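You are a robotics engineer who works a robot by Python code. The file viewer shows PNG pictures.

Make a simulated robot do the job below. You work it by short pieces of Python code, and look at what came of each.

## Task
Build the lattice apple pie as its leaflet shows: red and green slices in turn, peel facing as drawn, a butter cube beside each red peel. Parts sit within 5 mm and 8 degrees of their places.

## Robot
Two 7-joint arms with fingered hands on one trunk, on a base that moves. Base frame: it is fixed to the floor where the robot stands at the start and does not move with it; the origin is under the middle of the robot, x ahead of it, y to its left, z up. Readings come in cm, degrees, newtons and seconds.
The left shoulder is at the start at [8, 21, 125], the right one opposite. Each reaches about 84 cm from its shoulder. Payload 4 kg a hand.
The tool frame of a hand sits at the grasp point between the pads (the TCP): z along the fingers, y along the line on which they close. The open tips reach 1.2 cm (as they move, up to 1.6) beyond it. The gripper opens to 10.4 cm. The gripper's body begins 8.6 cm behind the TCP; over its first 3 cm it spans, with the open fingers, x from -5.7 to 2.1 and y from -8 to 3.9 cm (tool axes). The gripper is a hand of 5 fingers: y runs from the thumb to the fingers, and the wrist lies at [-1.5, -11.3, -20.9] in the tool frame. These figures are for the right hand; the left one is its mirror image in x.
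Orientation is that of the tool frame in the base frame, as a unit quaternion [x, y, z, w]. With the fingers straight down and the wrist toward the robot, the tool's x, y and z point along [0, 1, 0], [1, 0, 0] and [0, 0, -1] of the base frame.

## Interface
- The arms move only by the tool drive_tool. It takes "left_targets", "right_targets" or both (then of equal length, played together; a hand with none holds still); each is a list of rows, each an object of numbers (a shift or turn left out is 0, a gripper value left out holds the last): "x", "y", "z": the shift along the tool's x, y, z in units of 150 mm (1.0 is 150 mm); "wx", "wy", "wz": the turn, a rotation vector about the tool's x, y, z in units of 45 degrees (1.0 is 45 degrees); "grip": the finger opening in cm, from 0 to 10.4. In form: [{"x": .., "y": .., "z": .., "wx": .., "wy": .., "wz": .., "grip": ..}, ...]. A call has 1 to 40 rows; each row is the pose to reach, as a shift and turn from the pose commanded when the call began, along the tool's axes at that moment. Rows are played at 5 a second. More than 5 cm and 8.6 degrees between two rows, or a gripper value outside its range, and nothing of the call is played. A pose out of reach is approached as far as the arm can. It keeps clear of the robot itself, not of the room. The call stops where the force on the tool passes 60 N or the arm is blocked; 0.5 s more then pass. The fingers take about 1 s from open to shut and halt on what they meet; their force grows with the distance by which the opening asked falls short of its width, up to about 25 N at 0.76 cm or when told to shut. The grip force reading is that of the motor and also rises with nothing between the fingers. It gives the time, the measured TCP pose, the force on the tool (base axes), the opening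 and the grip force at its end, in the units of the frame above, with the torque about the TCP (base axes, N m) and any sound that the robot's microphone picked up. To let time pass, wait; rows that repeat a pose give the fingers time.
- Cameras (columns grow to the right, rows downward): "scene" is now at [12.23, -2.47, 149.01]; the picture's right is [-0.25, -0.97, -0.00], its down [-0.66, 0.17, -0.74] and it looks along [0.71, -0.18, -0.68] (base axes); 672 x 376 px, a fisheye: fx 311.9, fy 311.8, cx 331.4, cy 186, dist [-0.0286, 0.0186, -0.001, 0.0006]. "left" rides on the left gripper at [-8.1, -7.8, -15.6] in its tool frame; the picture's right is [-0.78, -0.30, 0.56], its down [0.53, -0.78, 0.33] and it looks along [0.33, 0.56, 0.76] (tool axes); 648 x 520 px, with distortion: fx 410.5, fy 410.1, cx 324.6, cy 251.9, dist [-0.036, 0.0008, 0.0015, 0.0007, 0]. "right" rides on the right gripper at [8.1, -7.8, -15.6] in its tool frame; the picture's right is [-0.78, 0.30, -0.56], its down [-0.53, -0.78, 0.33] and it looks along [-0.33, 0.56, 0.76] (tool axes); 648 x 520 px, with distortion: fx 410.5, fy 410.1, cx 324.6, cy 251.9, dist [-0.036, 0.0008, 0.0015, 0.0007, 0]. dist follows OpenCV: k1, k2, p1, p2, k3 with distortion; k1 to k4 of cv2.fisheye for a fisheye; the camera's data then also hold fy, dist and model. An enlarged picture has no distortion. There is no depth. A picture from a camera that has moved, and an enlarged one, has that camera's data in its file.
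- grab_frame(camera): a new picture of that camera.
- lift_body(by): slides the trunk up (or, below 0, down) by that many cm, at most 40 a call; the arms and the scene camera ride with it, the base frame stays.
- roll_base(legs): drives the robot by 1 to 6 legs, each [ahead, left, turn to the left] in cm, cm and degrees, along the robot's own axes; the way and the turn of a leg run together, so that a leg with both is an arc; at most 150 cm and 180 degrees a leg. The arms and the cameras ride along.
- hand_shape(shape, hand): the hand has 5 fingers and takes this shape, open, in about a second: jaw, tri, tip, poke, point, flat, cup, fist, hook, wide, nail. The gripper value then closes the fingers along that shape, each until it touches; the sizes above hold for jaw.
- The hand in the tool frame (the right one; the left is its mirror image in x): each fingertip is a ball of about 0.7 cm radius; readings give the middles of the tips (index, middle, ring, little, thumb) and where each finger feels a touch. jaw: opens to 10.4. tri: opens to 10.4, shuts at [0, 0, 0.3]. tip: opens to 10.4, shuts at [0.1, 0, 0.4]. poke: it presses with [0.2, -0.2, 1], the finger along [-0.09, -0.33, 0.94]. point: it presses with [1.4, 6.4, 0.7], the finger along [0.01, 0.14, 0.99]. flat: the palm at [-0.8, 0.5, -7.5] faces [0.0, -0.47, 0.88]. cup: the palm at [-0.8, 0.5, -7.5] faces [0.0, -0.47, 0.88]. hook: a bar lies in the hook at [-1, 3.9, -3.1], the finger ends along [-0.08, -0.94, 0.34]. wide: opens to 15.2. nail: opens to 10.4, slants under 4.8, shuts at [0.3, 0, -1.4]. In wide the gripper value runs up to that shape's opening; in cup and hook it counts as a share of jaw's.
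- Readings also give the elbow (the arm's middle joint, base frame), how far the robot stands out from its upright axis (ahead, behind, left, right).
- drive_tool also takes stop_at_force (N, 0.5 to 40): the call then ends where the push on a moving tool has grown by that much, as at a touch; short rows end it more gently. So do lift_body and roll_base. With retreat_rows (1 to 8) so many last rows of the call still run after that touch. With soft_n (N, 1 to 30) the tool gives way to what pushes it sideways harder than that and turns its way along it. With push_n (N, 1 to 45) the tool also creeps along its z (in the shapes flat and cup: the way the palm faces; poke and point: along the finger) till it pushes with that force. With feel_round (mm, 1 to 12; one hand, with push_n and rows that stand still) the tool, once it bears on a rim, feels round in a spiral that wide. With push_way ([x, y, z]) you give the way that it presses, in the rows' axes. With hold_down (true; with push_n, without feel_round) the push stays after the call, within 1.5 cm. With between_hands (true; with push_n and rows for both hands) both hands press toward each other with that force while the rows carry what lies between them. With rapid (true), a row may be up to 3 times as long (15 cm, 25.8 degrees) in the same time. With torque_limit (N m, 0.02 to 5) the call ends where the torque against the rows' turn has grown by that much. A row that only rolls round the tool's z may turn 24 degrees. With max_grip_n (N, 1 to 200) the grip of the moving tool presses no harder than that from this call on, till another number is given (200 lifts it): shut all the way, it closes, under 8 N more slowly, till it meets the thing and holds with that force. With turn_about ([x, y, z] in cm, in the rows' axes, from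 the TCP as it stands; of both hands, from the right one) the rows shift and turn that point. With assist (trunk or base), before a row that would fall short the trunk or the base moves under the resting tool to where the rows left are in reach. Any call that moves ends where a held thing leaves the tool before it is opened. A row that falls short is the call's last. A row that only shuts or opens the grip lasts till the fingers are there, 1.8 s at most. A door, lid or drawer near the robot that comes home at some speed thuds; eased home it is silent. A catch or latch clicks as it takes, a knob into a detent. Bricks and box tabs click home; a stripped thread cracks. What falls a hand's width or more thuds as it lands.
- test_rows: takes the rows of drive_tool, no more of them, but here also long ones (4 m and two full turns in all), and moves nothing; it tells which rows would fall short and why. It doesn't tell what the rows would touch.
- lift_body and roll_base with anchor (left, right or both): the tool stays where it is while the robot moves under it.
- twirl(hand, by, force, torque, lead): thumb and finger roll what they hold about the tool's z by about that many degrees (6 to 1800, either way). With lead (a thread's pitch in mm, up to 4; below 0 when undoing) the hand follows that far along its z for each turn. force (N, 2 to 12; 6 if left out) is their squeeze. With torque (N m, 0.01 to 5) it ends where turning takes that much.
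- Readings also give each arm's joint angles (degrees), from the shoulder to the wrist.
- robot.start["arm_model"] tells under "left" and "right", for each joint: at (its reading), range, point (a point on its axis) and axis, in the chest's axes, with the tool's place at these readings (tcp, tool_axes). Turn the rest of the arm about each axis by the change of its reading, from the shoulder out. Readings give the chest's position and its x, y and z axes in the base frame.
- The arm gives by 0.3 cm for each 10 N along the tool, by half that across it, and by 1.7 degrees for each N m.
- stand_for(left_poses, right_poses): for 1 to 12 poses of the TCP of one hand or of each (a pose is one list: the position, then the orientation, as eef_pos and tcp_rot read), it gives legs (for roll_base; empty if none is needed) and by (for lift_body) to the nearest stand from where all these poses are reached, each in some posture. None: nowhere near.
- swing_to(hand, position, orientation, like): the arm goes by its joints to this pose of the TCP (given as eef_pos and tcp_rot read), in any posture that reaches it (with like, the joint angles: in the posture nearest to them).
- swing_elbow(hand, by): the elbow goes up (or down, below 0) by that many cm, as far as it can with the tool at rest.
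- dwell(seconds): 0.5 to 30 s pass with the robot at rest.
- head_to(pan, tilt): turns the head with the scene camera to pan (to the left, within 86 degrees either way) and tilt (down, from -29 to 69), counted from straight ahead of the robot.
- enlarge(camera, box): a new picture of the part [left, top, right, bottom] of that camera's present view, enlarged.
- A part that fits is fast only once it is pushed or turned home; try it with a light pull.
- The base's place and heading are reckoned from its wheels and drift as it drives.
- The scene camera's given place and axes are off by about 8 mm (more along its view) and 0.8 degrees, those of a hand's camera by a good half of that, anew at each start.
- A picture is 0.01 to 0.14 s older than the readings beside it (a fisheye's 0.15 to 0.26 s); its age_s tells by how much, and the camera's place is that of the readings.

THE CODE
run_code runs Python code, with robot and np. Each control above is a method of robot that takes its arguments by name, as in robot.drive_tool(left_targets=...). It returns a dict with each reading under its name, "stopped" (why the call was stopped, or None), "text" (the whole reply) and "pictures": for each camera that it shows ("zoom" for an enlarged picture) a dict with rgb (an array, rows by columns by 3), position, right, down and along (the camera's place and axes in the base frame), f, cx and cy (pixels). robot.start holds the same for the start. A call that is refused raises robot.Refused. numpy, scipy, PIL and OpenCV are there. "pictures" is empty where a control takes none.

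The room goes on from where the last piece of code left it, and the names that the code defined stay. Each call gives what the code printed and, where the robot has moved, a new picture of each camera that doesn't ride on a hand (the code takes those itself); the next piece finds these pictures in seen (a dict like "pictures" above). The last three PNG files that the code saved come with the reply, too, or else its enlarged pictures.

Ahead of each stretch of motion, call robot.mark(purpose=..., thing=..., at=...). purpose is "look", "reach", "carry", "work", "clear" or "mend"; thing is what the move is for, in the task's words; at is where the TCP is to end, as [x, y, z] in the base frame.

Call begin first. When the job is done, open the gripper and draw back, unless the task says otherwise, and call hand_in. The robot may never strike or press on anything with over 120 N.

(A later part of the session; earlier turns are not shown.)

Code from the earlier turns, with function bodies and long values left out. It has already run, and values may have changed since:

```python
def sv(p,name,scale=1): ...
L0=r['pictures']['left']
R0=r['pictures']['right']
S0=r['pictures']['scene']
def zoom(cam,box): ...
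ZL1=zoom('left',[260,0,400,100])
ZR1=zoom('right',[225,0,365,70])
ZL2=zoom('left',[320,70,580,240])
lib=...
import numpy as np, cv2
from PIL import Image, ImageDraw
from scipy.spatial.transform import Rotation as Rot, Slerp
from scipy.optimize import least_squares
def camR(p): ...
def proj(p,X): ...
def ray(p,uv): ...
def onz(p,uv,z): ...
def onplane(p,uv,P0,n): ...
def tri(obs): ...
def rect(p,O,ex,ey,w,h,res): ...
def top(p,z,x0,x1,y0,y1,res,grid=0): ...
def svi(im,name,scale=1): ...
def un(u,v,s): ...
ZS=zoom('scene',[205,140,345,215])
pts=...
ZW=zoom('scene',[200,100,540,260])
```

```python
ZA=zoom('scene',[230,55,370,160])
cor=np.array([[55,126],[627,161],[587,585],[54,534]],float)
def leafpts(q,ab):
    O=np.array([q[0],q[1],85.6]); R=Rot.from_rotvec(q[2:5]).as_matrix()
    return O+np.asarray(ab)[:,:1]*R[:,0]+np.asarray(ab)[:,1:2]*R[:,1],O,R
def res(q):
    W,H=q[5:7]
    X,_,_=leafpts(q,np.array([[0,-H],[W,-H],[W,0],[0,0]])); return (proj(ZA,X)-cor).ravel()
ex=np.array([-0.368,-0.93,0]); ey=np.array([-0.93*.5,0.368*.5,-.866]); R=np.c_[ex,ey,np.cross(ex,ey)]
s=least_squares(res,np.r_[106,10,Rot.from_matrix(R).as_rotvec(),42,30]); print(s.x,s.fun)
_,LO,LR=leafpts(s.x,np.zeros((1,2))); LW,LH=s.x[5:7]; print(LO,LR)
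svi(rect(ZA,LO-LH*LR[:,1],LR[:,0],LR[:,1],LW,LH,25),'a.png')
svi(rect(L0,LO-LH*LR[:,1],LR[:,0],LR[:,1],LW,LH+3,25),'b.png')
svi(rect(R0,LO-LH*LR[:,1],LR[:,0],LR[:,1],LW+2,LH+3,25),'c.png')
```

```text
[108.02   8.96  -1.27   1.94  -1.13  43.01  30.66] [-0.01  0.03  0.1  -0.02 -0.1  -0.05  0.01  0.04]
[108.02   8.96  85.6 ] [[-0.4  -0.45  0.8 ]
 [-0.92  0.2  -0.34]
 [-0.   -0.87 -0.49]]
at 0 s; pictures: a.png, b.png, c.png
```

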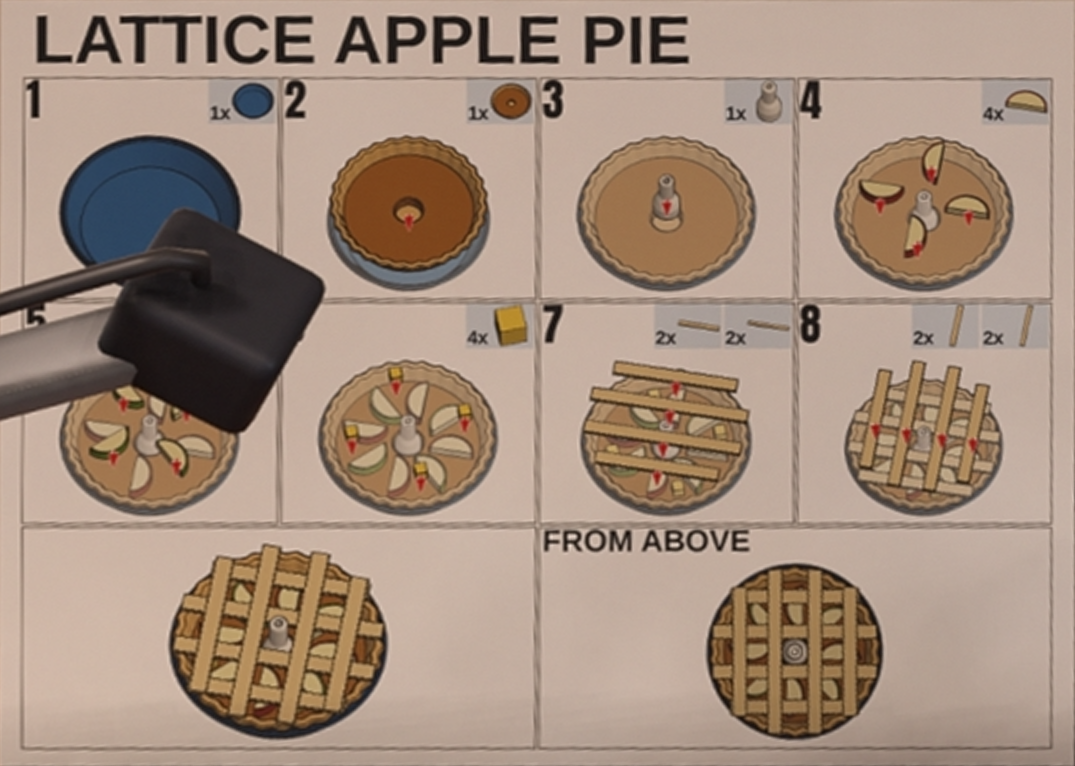

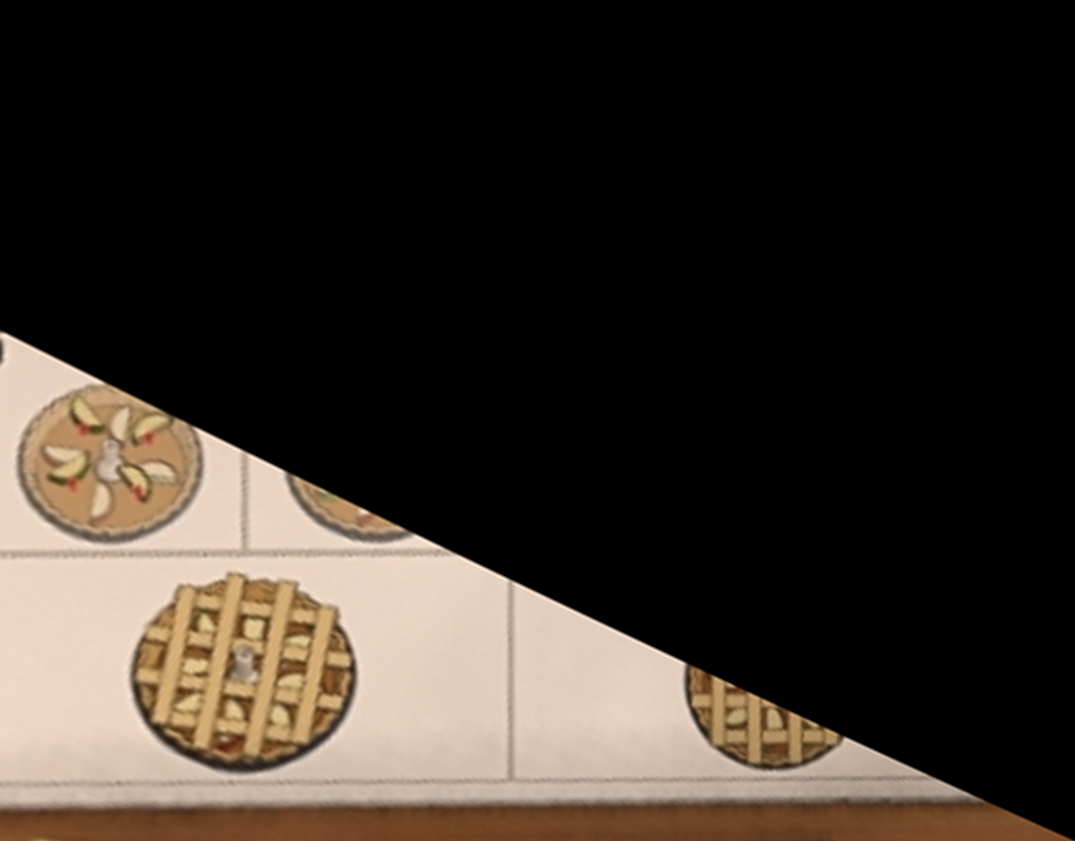

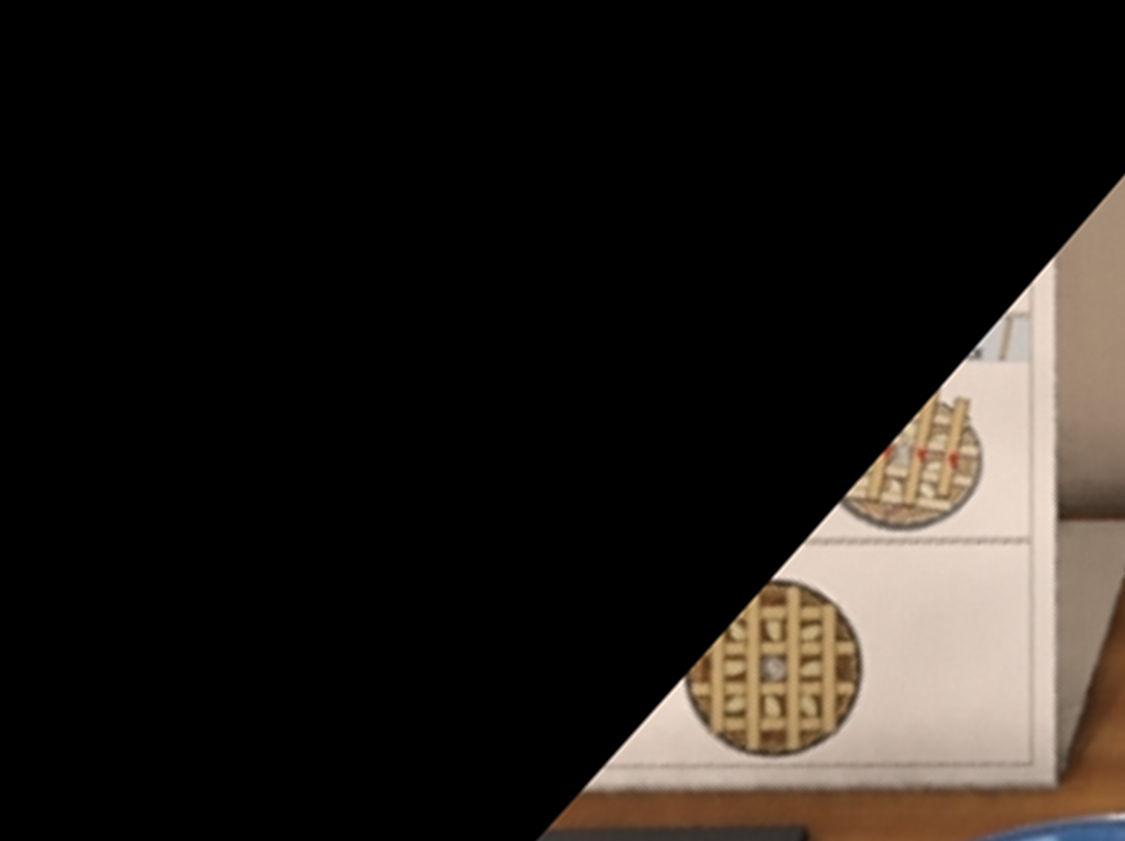

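```python
ZR2=zoom('right',[215,0,315,70]); ZL3=zoom('left',[260,0,360,70])
Otl=LO-LH*LR[:,1]
svi(rect(ZR2,Otl+26.9*LR[:,0]+22.7*LR[:,1],LR[:,0],LR[:,1],8,8,125),'a.png')
svi(rect(ZL3,Otl+0.4*LR[:,0]+14.3*LR[:,1],LR[:,0],LR[:,1],8,8,125),'b.png')
svi(rect(ZL1,Otl+4.8*LR[:,0]+22*LR[:,1],LR[:,0],LR[:,1],10,10,100),'c.png')
```

```text
at 0 s; pictures: a.png, b.png, c.png
```

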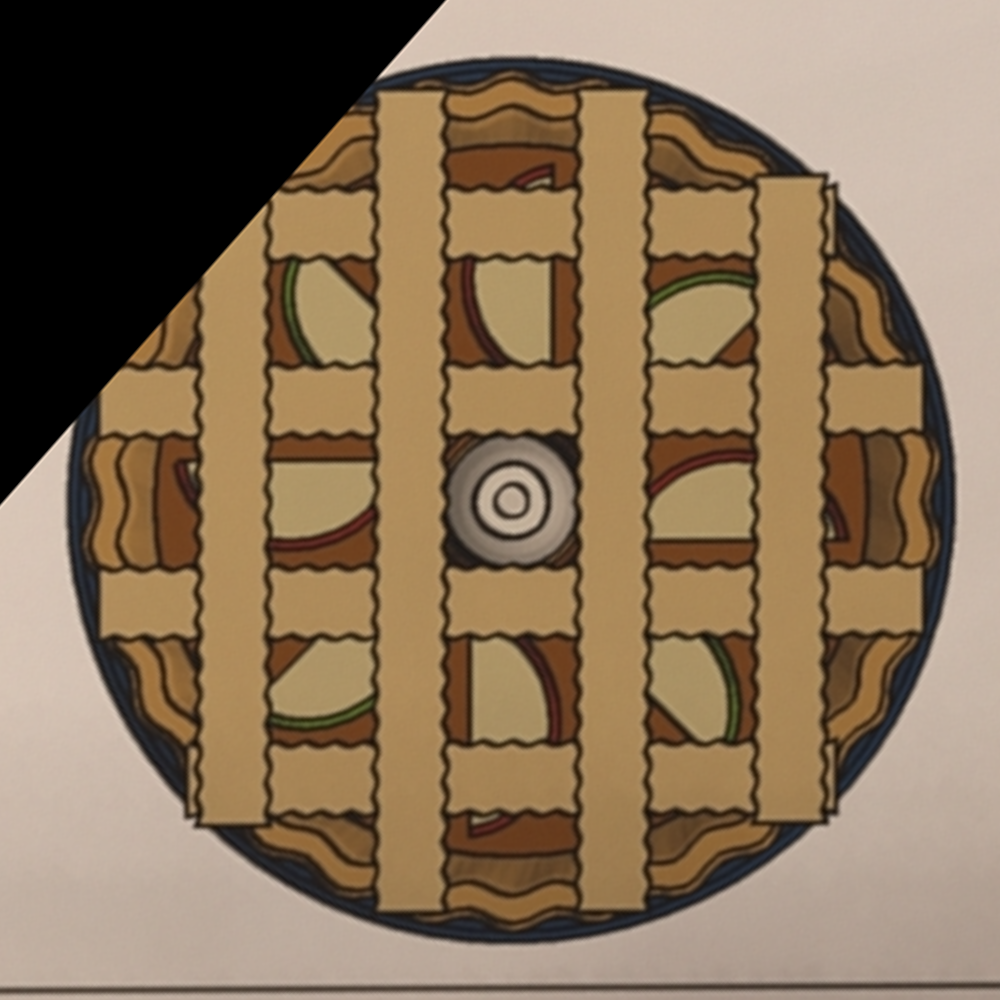

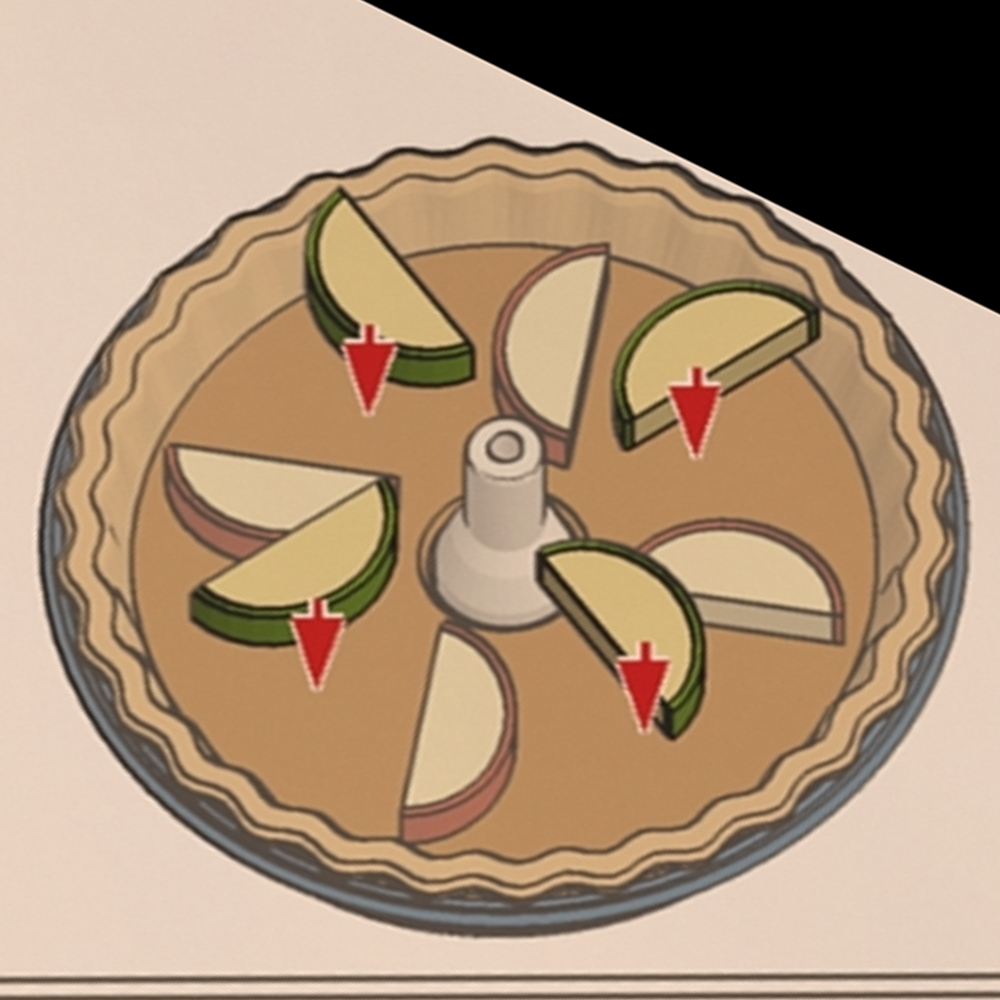

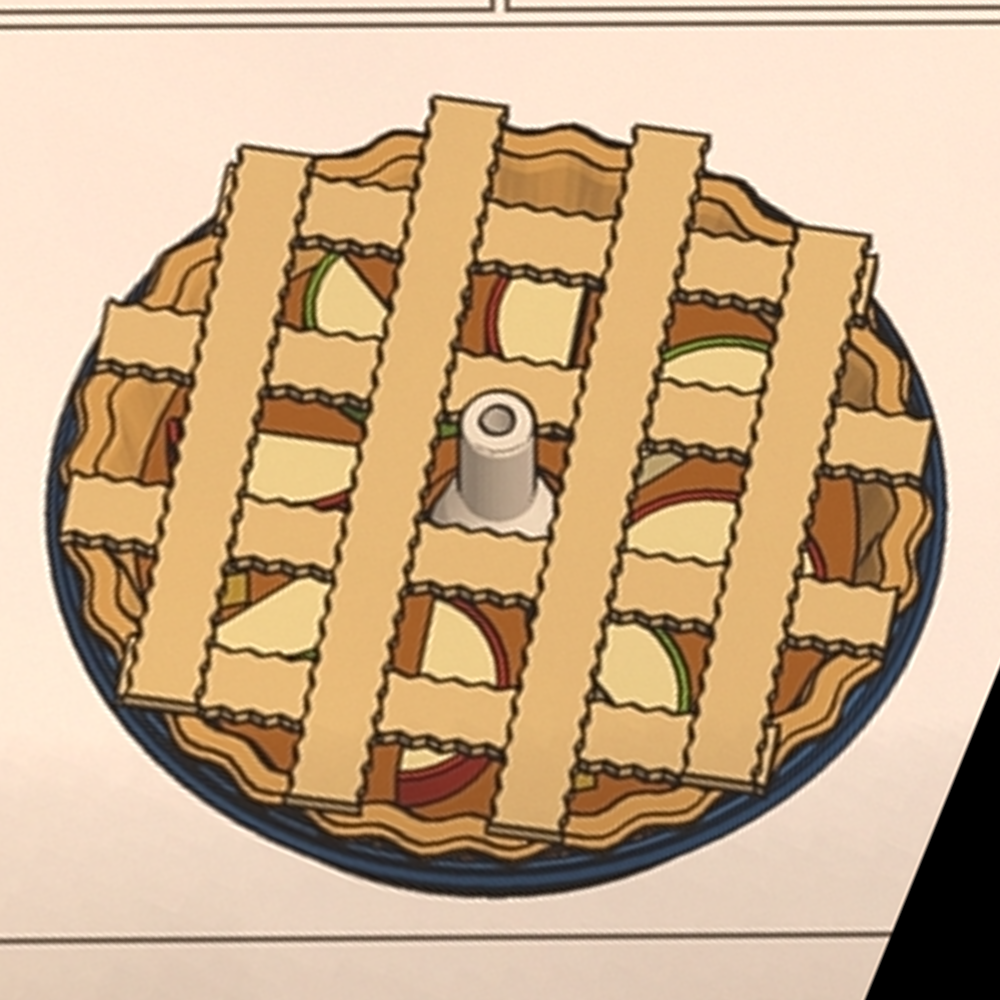

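```python
lib2=r'''
AM=robot.start['arm_model']
def fk(hand,q,full=False):
    m=AM[hand]; R=np.eye(3); t=np.zeros(3); pts=[]
    for i in range(7):
        a=np.array(m['axis'][i]); a=a/np.linalg.norm(a); p=np.array(m['point'][i])
        pts.append(R@p+t)
        Ri=Rot.from_rotvec(a*np.radians(q[i]-m['at'][i])).as_matrix()
        t=R@(p-Ri@p)+t; R=R@Ri
    P=R@np.array(m['tcp'])+t; T=R@np.array(m['tool_axes']).T
    return (P,T,np.array(pts)) if full else (P,T)
def Rdown(psi,tx=0,ty=0):
    # tool y along heading psi (deg, base frame); tx, ty: tilts about tool x, y
    c,s=np.cos(np.radians(psi)),np.sin(np.radians(psi))
    R=np.array([[-s,c,0],[c,s,0],[0,0,-1.]]).T
    return R@Rot.from_euler('xy',[tx,ty],degrees=True).as_matrix()
def ik(hand,P,T,q0,margin=3):
    rg=np.array(AM[hand]['range']); lo=rg[:,0]+margin; hi=rg[:,1]-margin
    q0=np.clip(q0,lo+.1,hi-.1)
    def f(q):
        p,t=fk(hand,q); return np.r_[p-P,20*Rot.from_matrix(t@T.T).as_rotvec(),0.0005*(q-q0)]
    s=least_squares(f,q0,bounds=(lo,hi),max_nfev=40); return s.x,np.linalg.norm(s.fun[:6])
'''
open('lib2.py','w').write(lib2); exec(lib2)
print('legs',onz(L0,un(727,541,1.5),0),onz(R0,un(275,680,1.5),0),onz(S0,un(872,678,2),0))
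TH=-22.0
def toT(P,th=TH):
    c,s=np.cos(np.radians(th)),np.sin(np.radians(th)); P=np.asarray(P,float)
    return np.stack([c*P[...,0]+s*P[...,1],-s*P[...,0]+c*P[...,1]],-1)
for p,uv in ((L0,un(727,541,1.5)),(R0,un(275,680,1.5))): print(toT(onz(p,uv,0)))
# table edges
a=onz(L0,np.array([un(440,441,1.5),un(960,357,1.5)]),84.8); print(a,np.degrees(np.arctan2(*(a[0]-a[1])[:2])),toT(a))
a=onz(R0,np.array([un(10,65,1.5),un(440,605,1.5)]),84.8); print(a,np.degrees(np.arctan2(*(a[0]-a[1])[:2])),toT(a))
a=onz(L0,np.array([un(484,371,1.5),un(893,266,1.5),un(827,54,1.5),un(486,196,1.5)]),85.4); print(a,toT(a))
import time
t=time.time()
for hand,P in (('left',[44,0,88-125]),('left',[45,22,87-125]),('left',[50,40,87-125]),('right',[44,0,90-125]),('right',[74,-12,88-125]),('right',[62,-32,88-125]),('right',[48,20,87-125])):
    out=[]
    for sg in (1,-1):
        q=np.array(AM[hand]['at'],float); last=None
        for psi in range(0,181,15):
            q,e=ik(hand,np.array(P),Rdown(sg*psi),q)
            if e>0.2: break
            last=sg*psi
        out.append(last)
    print(hand,P,out)
print(time.time()-t)
```

```text
legs [79.92 19.75  0.  ] [ 46.57 -63.47   0.  ] [ 45.9  -65.36   0.  ]
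[66.71 48.25]
[ 66.95 -41.4 ]
[[ 81.07  25.    84.8 ]
 [ 64.99 -11.9   84.8 ]] 23.5498481421996 [[65.8  53.55]
 [64.71 13.31]]
[[ 69.92  -1.56  84.8 ]
 [ 50.57 -48.19  84.8 ]] 22.52911700202223 [[ 65.41  24.75]
 [ 64.94 -25.73]]
[[ 84.43  17.91  85.4 ]
 [ 72.21 -12.56  85.4 ]
 [ 90.9  -19.98  85.4 ]
 [103.38  10.42  85.4 ]] [[71.57 48.23]
 [71.65 15.41]
 [91.77 15.53]
 [91.95 48.39]]
left [44, 0, -37] [150, -180]
left [45, 22, -38] [180, -180]
left [50, 40, -38] [180, -135]
right [44, 0, -35] [180, -150]
right [74, -12, -37] [30, -30]
right [62, -32, -37] [75, -105]
right [48, 20, -38] [120, -45]
14.530128955841064
at 0 s; pictures: none, as the robot has not moved
```

```python
import time
lib3=r'''
def zoom(cam,box):
    r=robot.enlarge(camera=cam,box=[int(round(b)) for b in box]); z=dict(r['pictures']['zoom']); z['cam']=cam; return z
def grab(cam):
    r=robot.grab_frame(camera=cam); z=dict(r['pictures'][cam]); z['cam']=cam; return z
def hires(cam,box=None,n=(3,3),S=3):
    base=grab(cam); H,W=base['rgb'].shape[:2]
    if box is None: box=[0,0,W,H]
    l,t,r,b=box; tiles=[]
    for j in range(n[1]):
        for i in range(n[0]):
            bx=[max(0,l+(r-l)*i/n[0]-6),max(0,t+(b-t)*j/n[1]-6),min(W,l+(r-l)*(i+1)/n[0]+6),min(H,t+(b-t)*(j+1)/n[1]+6)]
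            tiles.append(zoom(cam,bx))
    f=base['f']*S
    ex=np.array([[(-z['cx'])/z['f'],(-z['cy'])/z['f'],(z['rgb'].shape[1]-z['cx'])/z['f'],(z['rgb'].shape[0]-z['cy'])/z['f']] for z in tiles])
    x0,y0=ex[:,0].min(),ex[:,1].min(); x1,y1=ex[:,2].max(),ex[:,3].max()
    w,h=int((x1-x0)*f),int((y1-y0)*f); cx,cy=-x0*f,-y0*f
    acc=np.zeros((h,w,3),np.float32); ws=np.zeros((h,w),np.float32)
    for z in tiles:
        s=f/z['f']; M=np.array([[s,0,cx-s*z['cx']],[0,s,cy-s*z['cy']]]); hh,ww=z['rgb'].shape[:2]
        wy=np.minimum(np.arange(hh),np.arange(hh)[::-1]); wx=np.minimum(np.arange(ww),np.arange(ww)[::-1])
        wt=np.clip(np.minimum.outer(wy,wx)-2,0,None).astype(np.float32)**2
        W_=cv2.warpAffine(wt,M,(w,h)); acc+=cv2.warpAffine(np.asarray(z['rgb']).astype(np.float32),M,(w,h),flags=cv2.INTER_CUBIC)*W_[...,None]; ws+=W_
    out={k:base[k] for k in ('position','right','down','along','cam')}
    out.update(rgb=np.clip(acc/np.maximum(ws,1e-6)[...,None],0,255).astype(np.uint8),f=f,cx=cx,cy=cy,base=base)
    return out
'''
open('lib3.py','w').write(lib3); exec(lib3)
t=time.time()
HL0=hires('left',[250,0,648,310],(2,2),3); print(time.time()-t,HL0['rgb'].shape)
HR0=hires('right',[30,0,470,460],(3,3),3); print(time.time()-t,HR0['rgb'].shape)
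svi(HL0['rgb'],'a.png'); svi(HR0['rgb'],'b.png',0.7)
```

```text
7.046719312667847 (989, 1254, 3)
21.3851797580719 (1449, 1531, 3)
at 0 s; pictures: a.png, b.png
```

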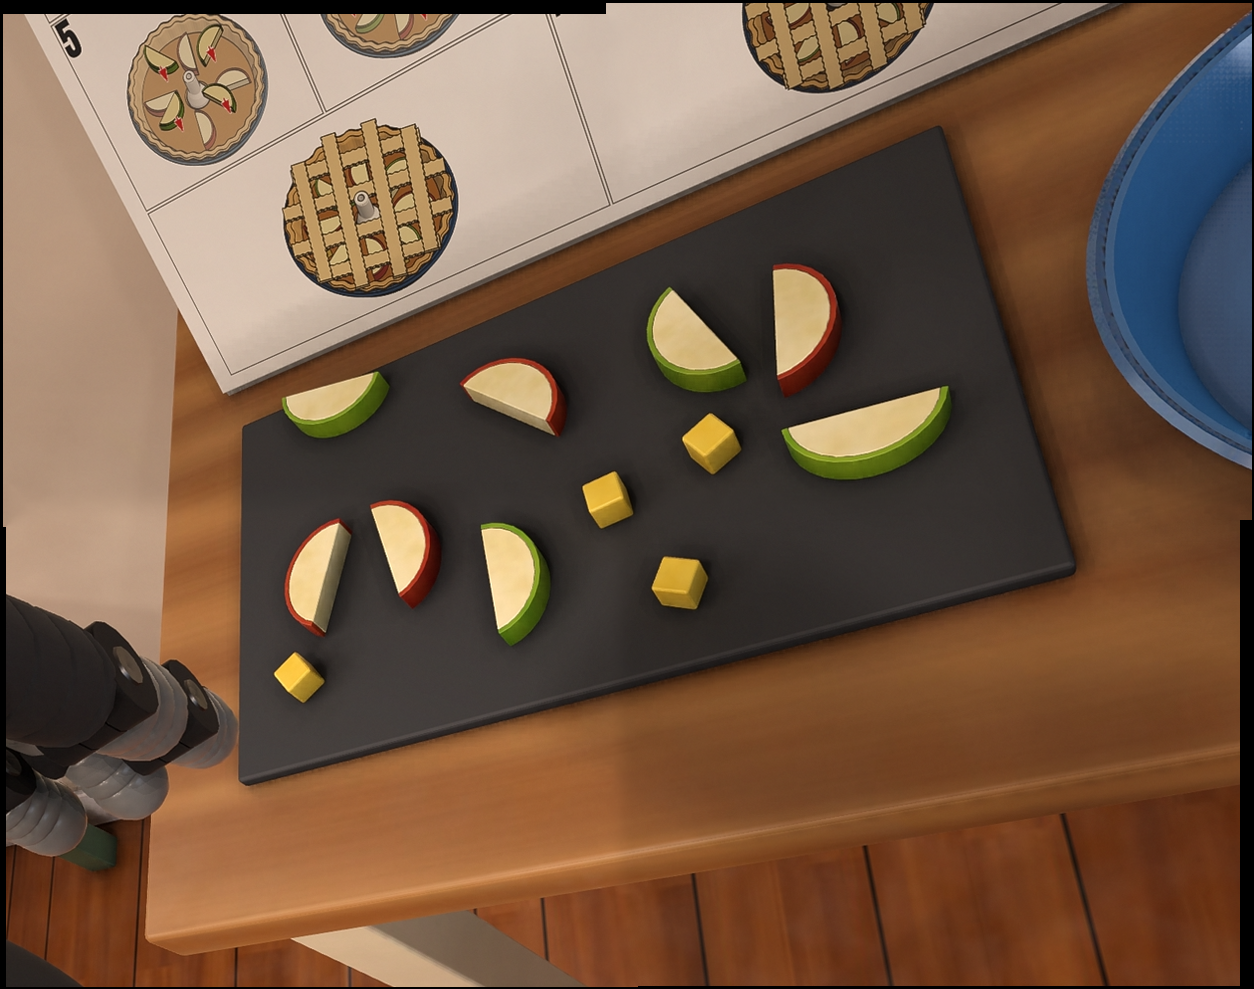

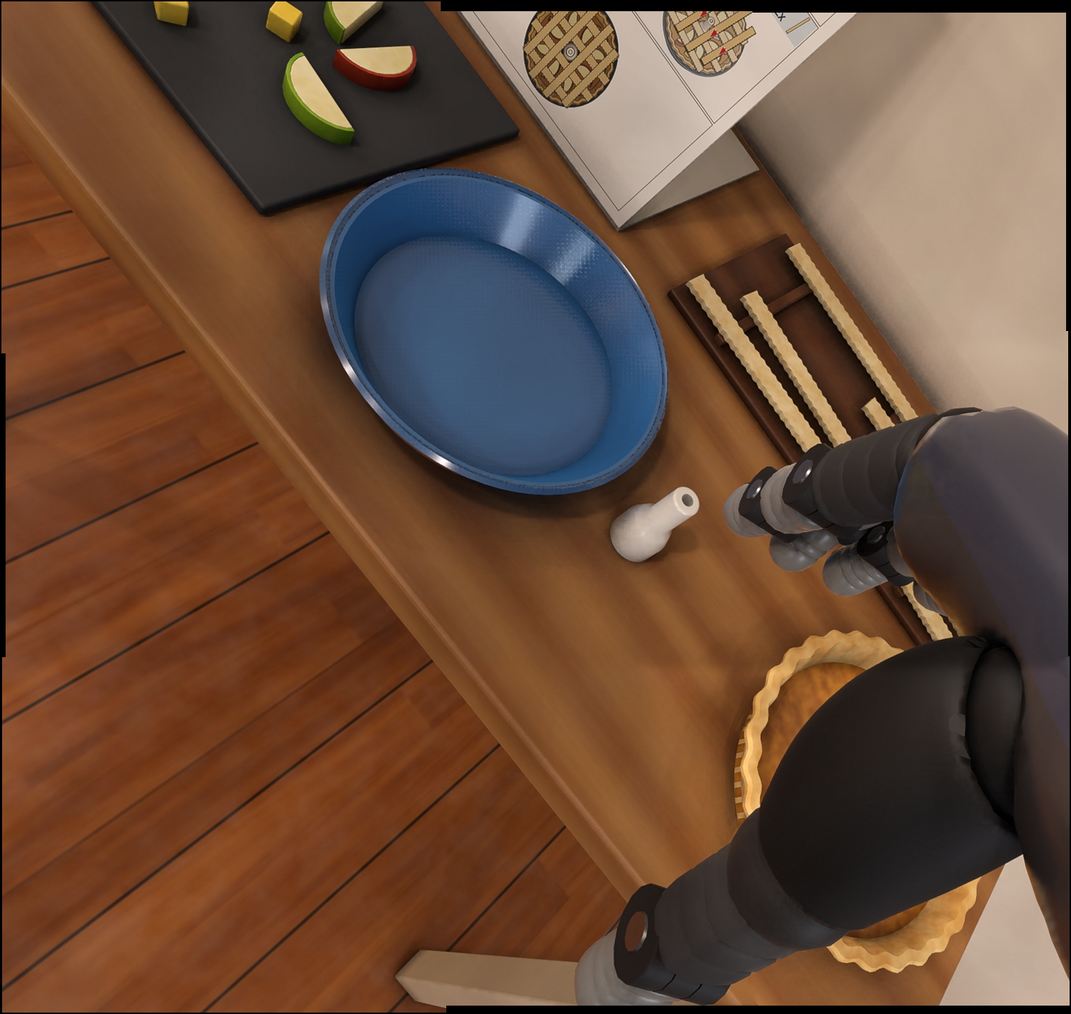

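```python
robot.mark(purpose='reach',thing='pie crust',at=[63.5,-61,113])
r=robot.roll_base(legs=[[34.4,-4.8,-22.5]]); print(r['text'])
```

```text
t: 3.1
left_eef_pos: [91.51, -28.41, 112.93]
left_tcp_rot: [0.833, 0.554, 0.0, -0.002]
left_force: [0.9, -1.0, 0.9]
left_ft_torque: [0.02, -0.02, 0.02]
left_opening: 10.36
left_gripper_force: 0.1
left_shape: jaw
left_fingertips: [[-0.58, 5.85, 0.3], [1.09, 5.92, 0.41], [2.81, 6.05, 0.08], [4.29, 5.63, -1.9], [-0.02, -5.92, 0.19]]
left_joint angles: [-26.0, 62.7, 13.4, 80.8, -22.1, -104.3, 2.8]
left_elbow: [65.87, -15.08, 109.37]
right_eef_pos: [63.52, -61.19, 112.81]
right_tcp_rot: [0.833, 0.554, 0.0, -0.002]
right_force: [0.2, -0.7, -0.3]
right_ft_torque: [-0.01, 0.0, 0.02]
right_opening: 10.35
right_gripper_force: 0.0
right_shape: jaw
right_fingertips: [[0.58, 5.76, 0.33], [-1.08, 5.93, 0.4], [-2.75, 5.82, -0.03], [-4.3, 5.72, -1.87], [-0.04, -5.91, 0.14]]
right_joint angles: [52.8, 58.0, -29.9, 107.8, 45.7, -113.4, 9.1]
right_elbow: [37.84, -58.14, 107.5]
trunk travel left (down, up): [-62.5, 21.5]
robot x, y, heading: [33.25, -11.14, -22.9]
stands out: [67.6, 27.0, 29.5, 48.1]
chest position: [33.8, -11.78, 125.02]
chest axes: [[0.9218, -0.3877, -0.0035], [0.3877, 0.9218, 0.0014], [0.0027, -0.0027, 1.0]]
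head pan, tilt: [-14.6, 42.5]
at 3 s; pictures: scene
```

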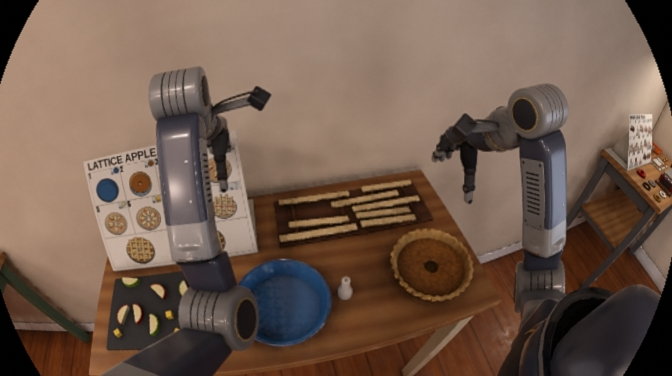

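```python
lib4=r'''
TH=-22.5
RW=Rot.from_euler('z',TH,degrees=True).as_matrix()   # base = RW @ work
def W(v): return np.asarray(v,float)@RW
def B(v): return np.asarray(v,float)@RW.T
def toW(p):
    q=dict(p)
    if q.get('W'): return q
    for k in ('position','right','down','along'): q[k]=W(p[k])
    q['W']=True
    if 'base' in q: q['base']=toW(q['base'])
    return q
ST={'r':None}
def pose(hand,r=None):
    r=r or ST['r']; return W(r[hand+'_eef_pos']), RW.T@Rot.from_quat(r[hand+'_tcp_rot']).as_matrix()
def hi(cam,box=None,n=(3,3),S=3):
    p=toW(hires(cam,box,n,S)); p['r']=ST['r']; return p
def zm(cam,box):
    p=toW(zoom(cam,box)); p['r']=ST['r']; return p
def gr(cam):
    p=toW(grab(cam)); p['r']=ST['r']; return p
'''
open('lib4.py','w').write(lib4); exec(lib4); ST['r']=r
HL0=toW(HL0); HR0=toW(HR0); HL0['r']=HR0['r']=robot.start
HS1=hi('scene',[230,165,490,355],(3,2),5); svi(HS1['rgb'],'a.png',0.75); print(HS1['rgb'].shape)
HR1=hi('right',[0,0,470,520],(3,3),3); svi(HR1['rgb'],'b.png',0.6)
HL1=hi('left',[200,0,648,520],(3,3),3); svi(HL1['rgb'],'c.png',0.6)
```

```text
(1271, 1769, 3)
at 3 s; pictures: a.png, b.png, c.png
```

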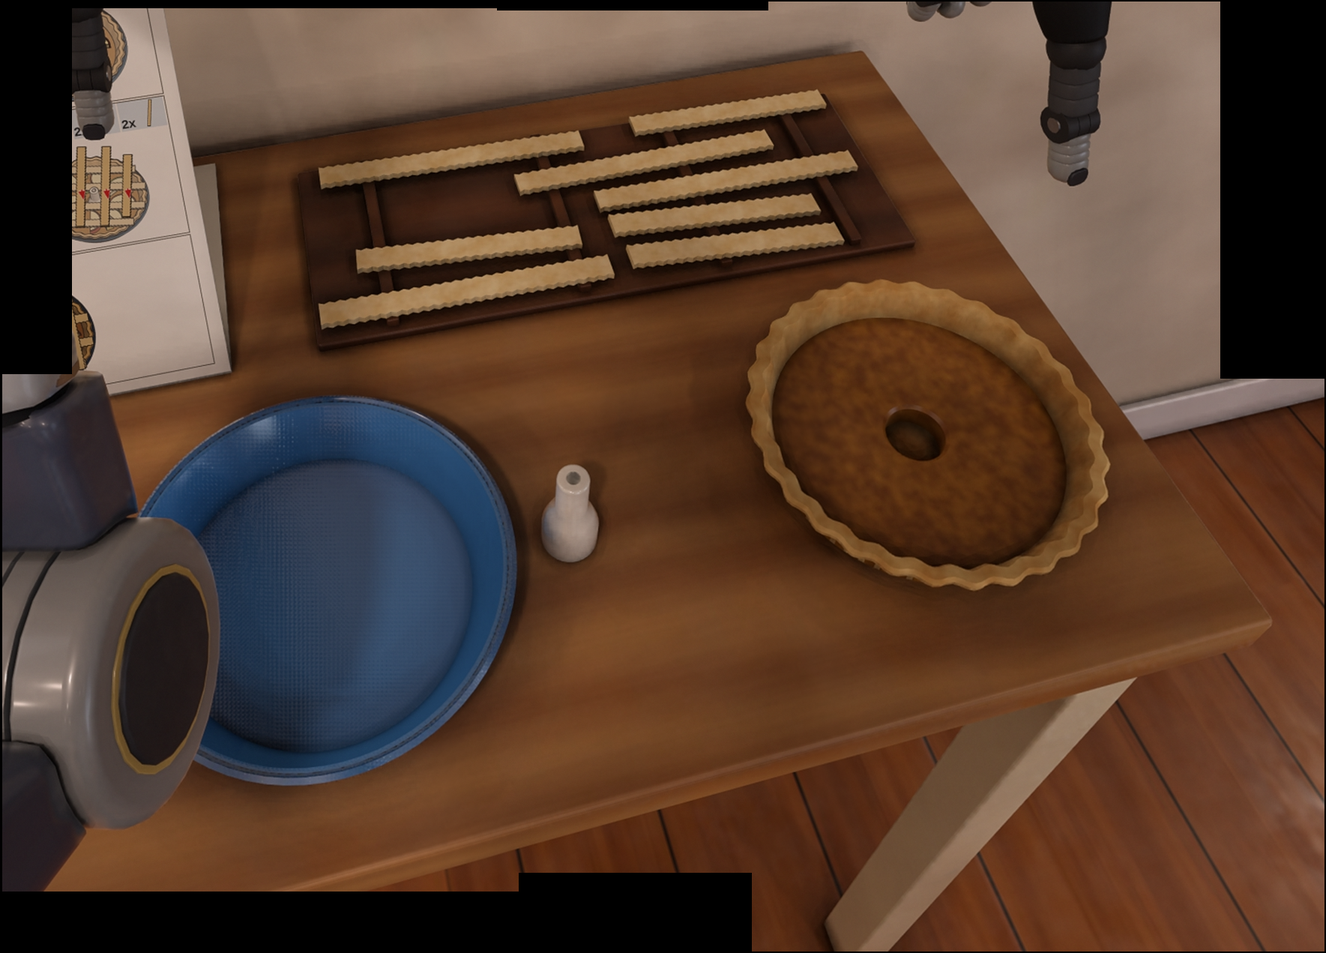

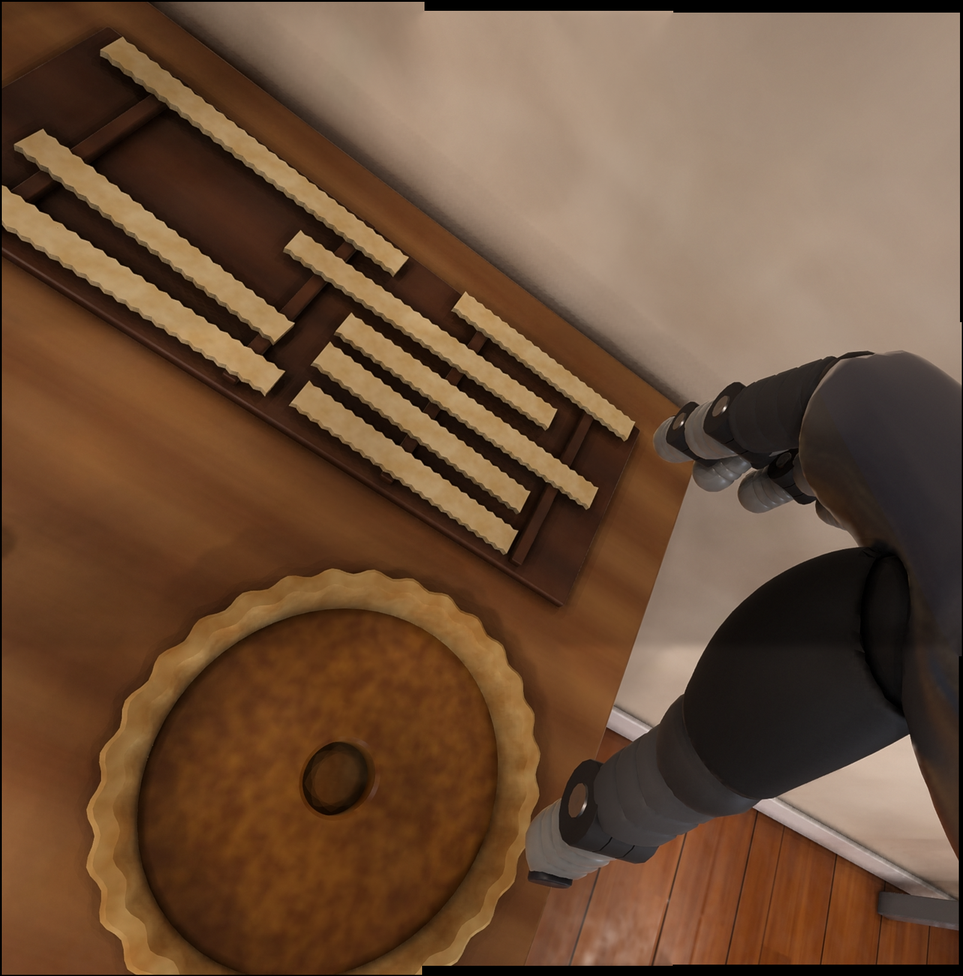

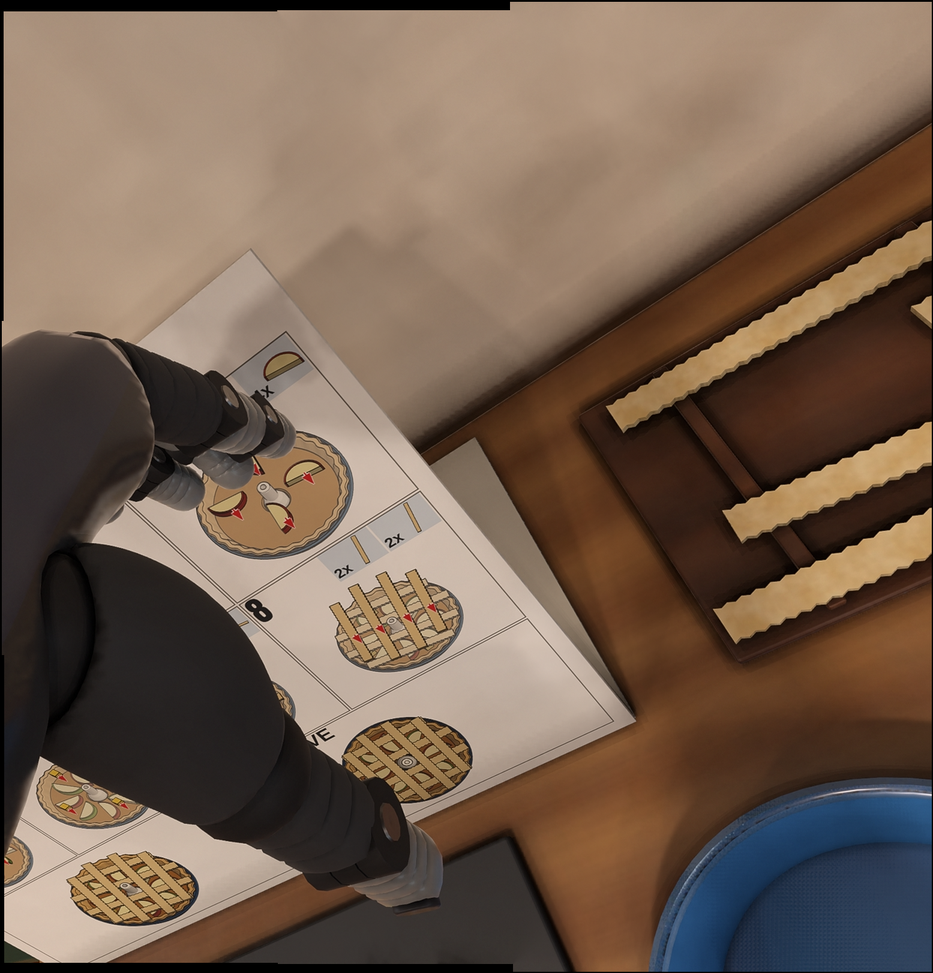

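```python
svi(top(HS1,86.3,92,114,-45,3,24,2),'a.png')
svi(top(HR1,86.3,92,114,-45,3,24,2),'b.png')
svi(np.hstack([top(HL1,86.3,92,114,-21,3,24,2),top(HR0,86.3,92,114,-21,3,24,2)]),'c.png')
```

```text
at 3 s; pictures: a.png, b.png, c.png
```

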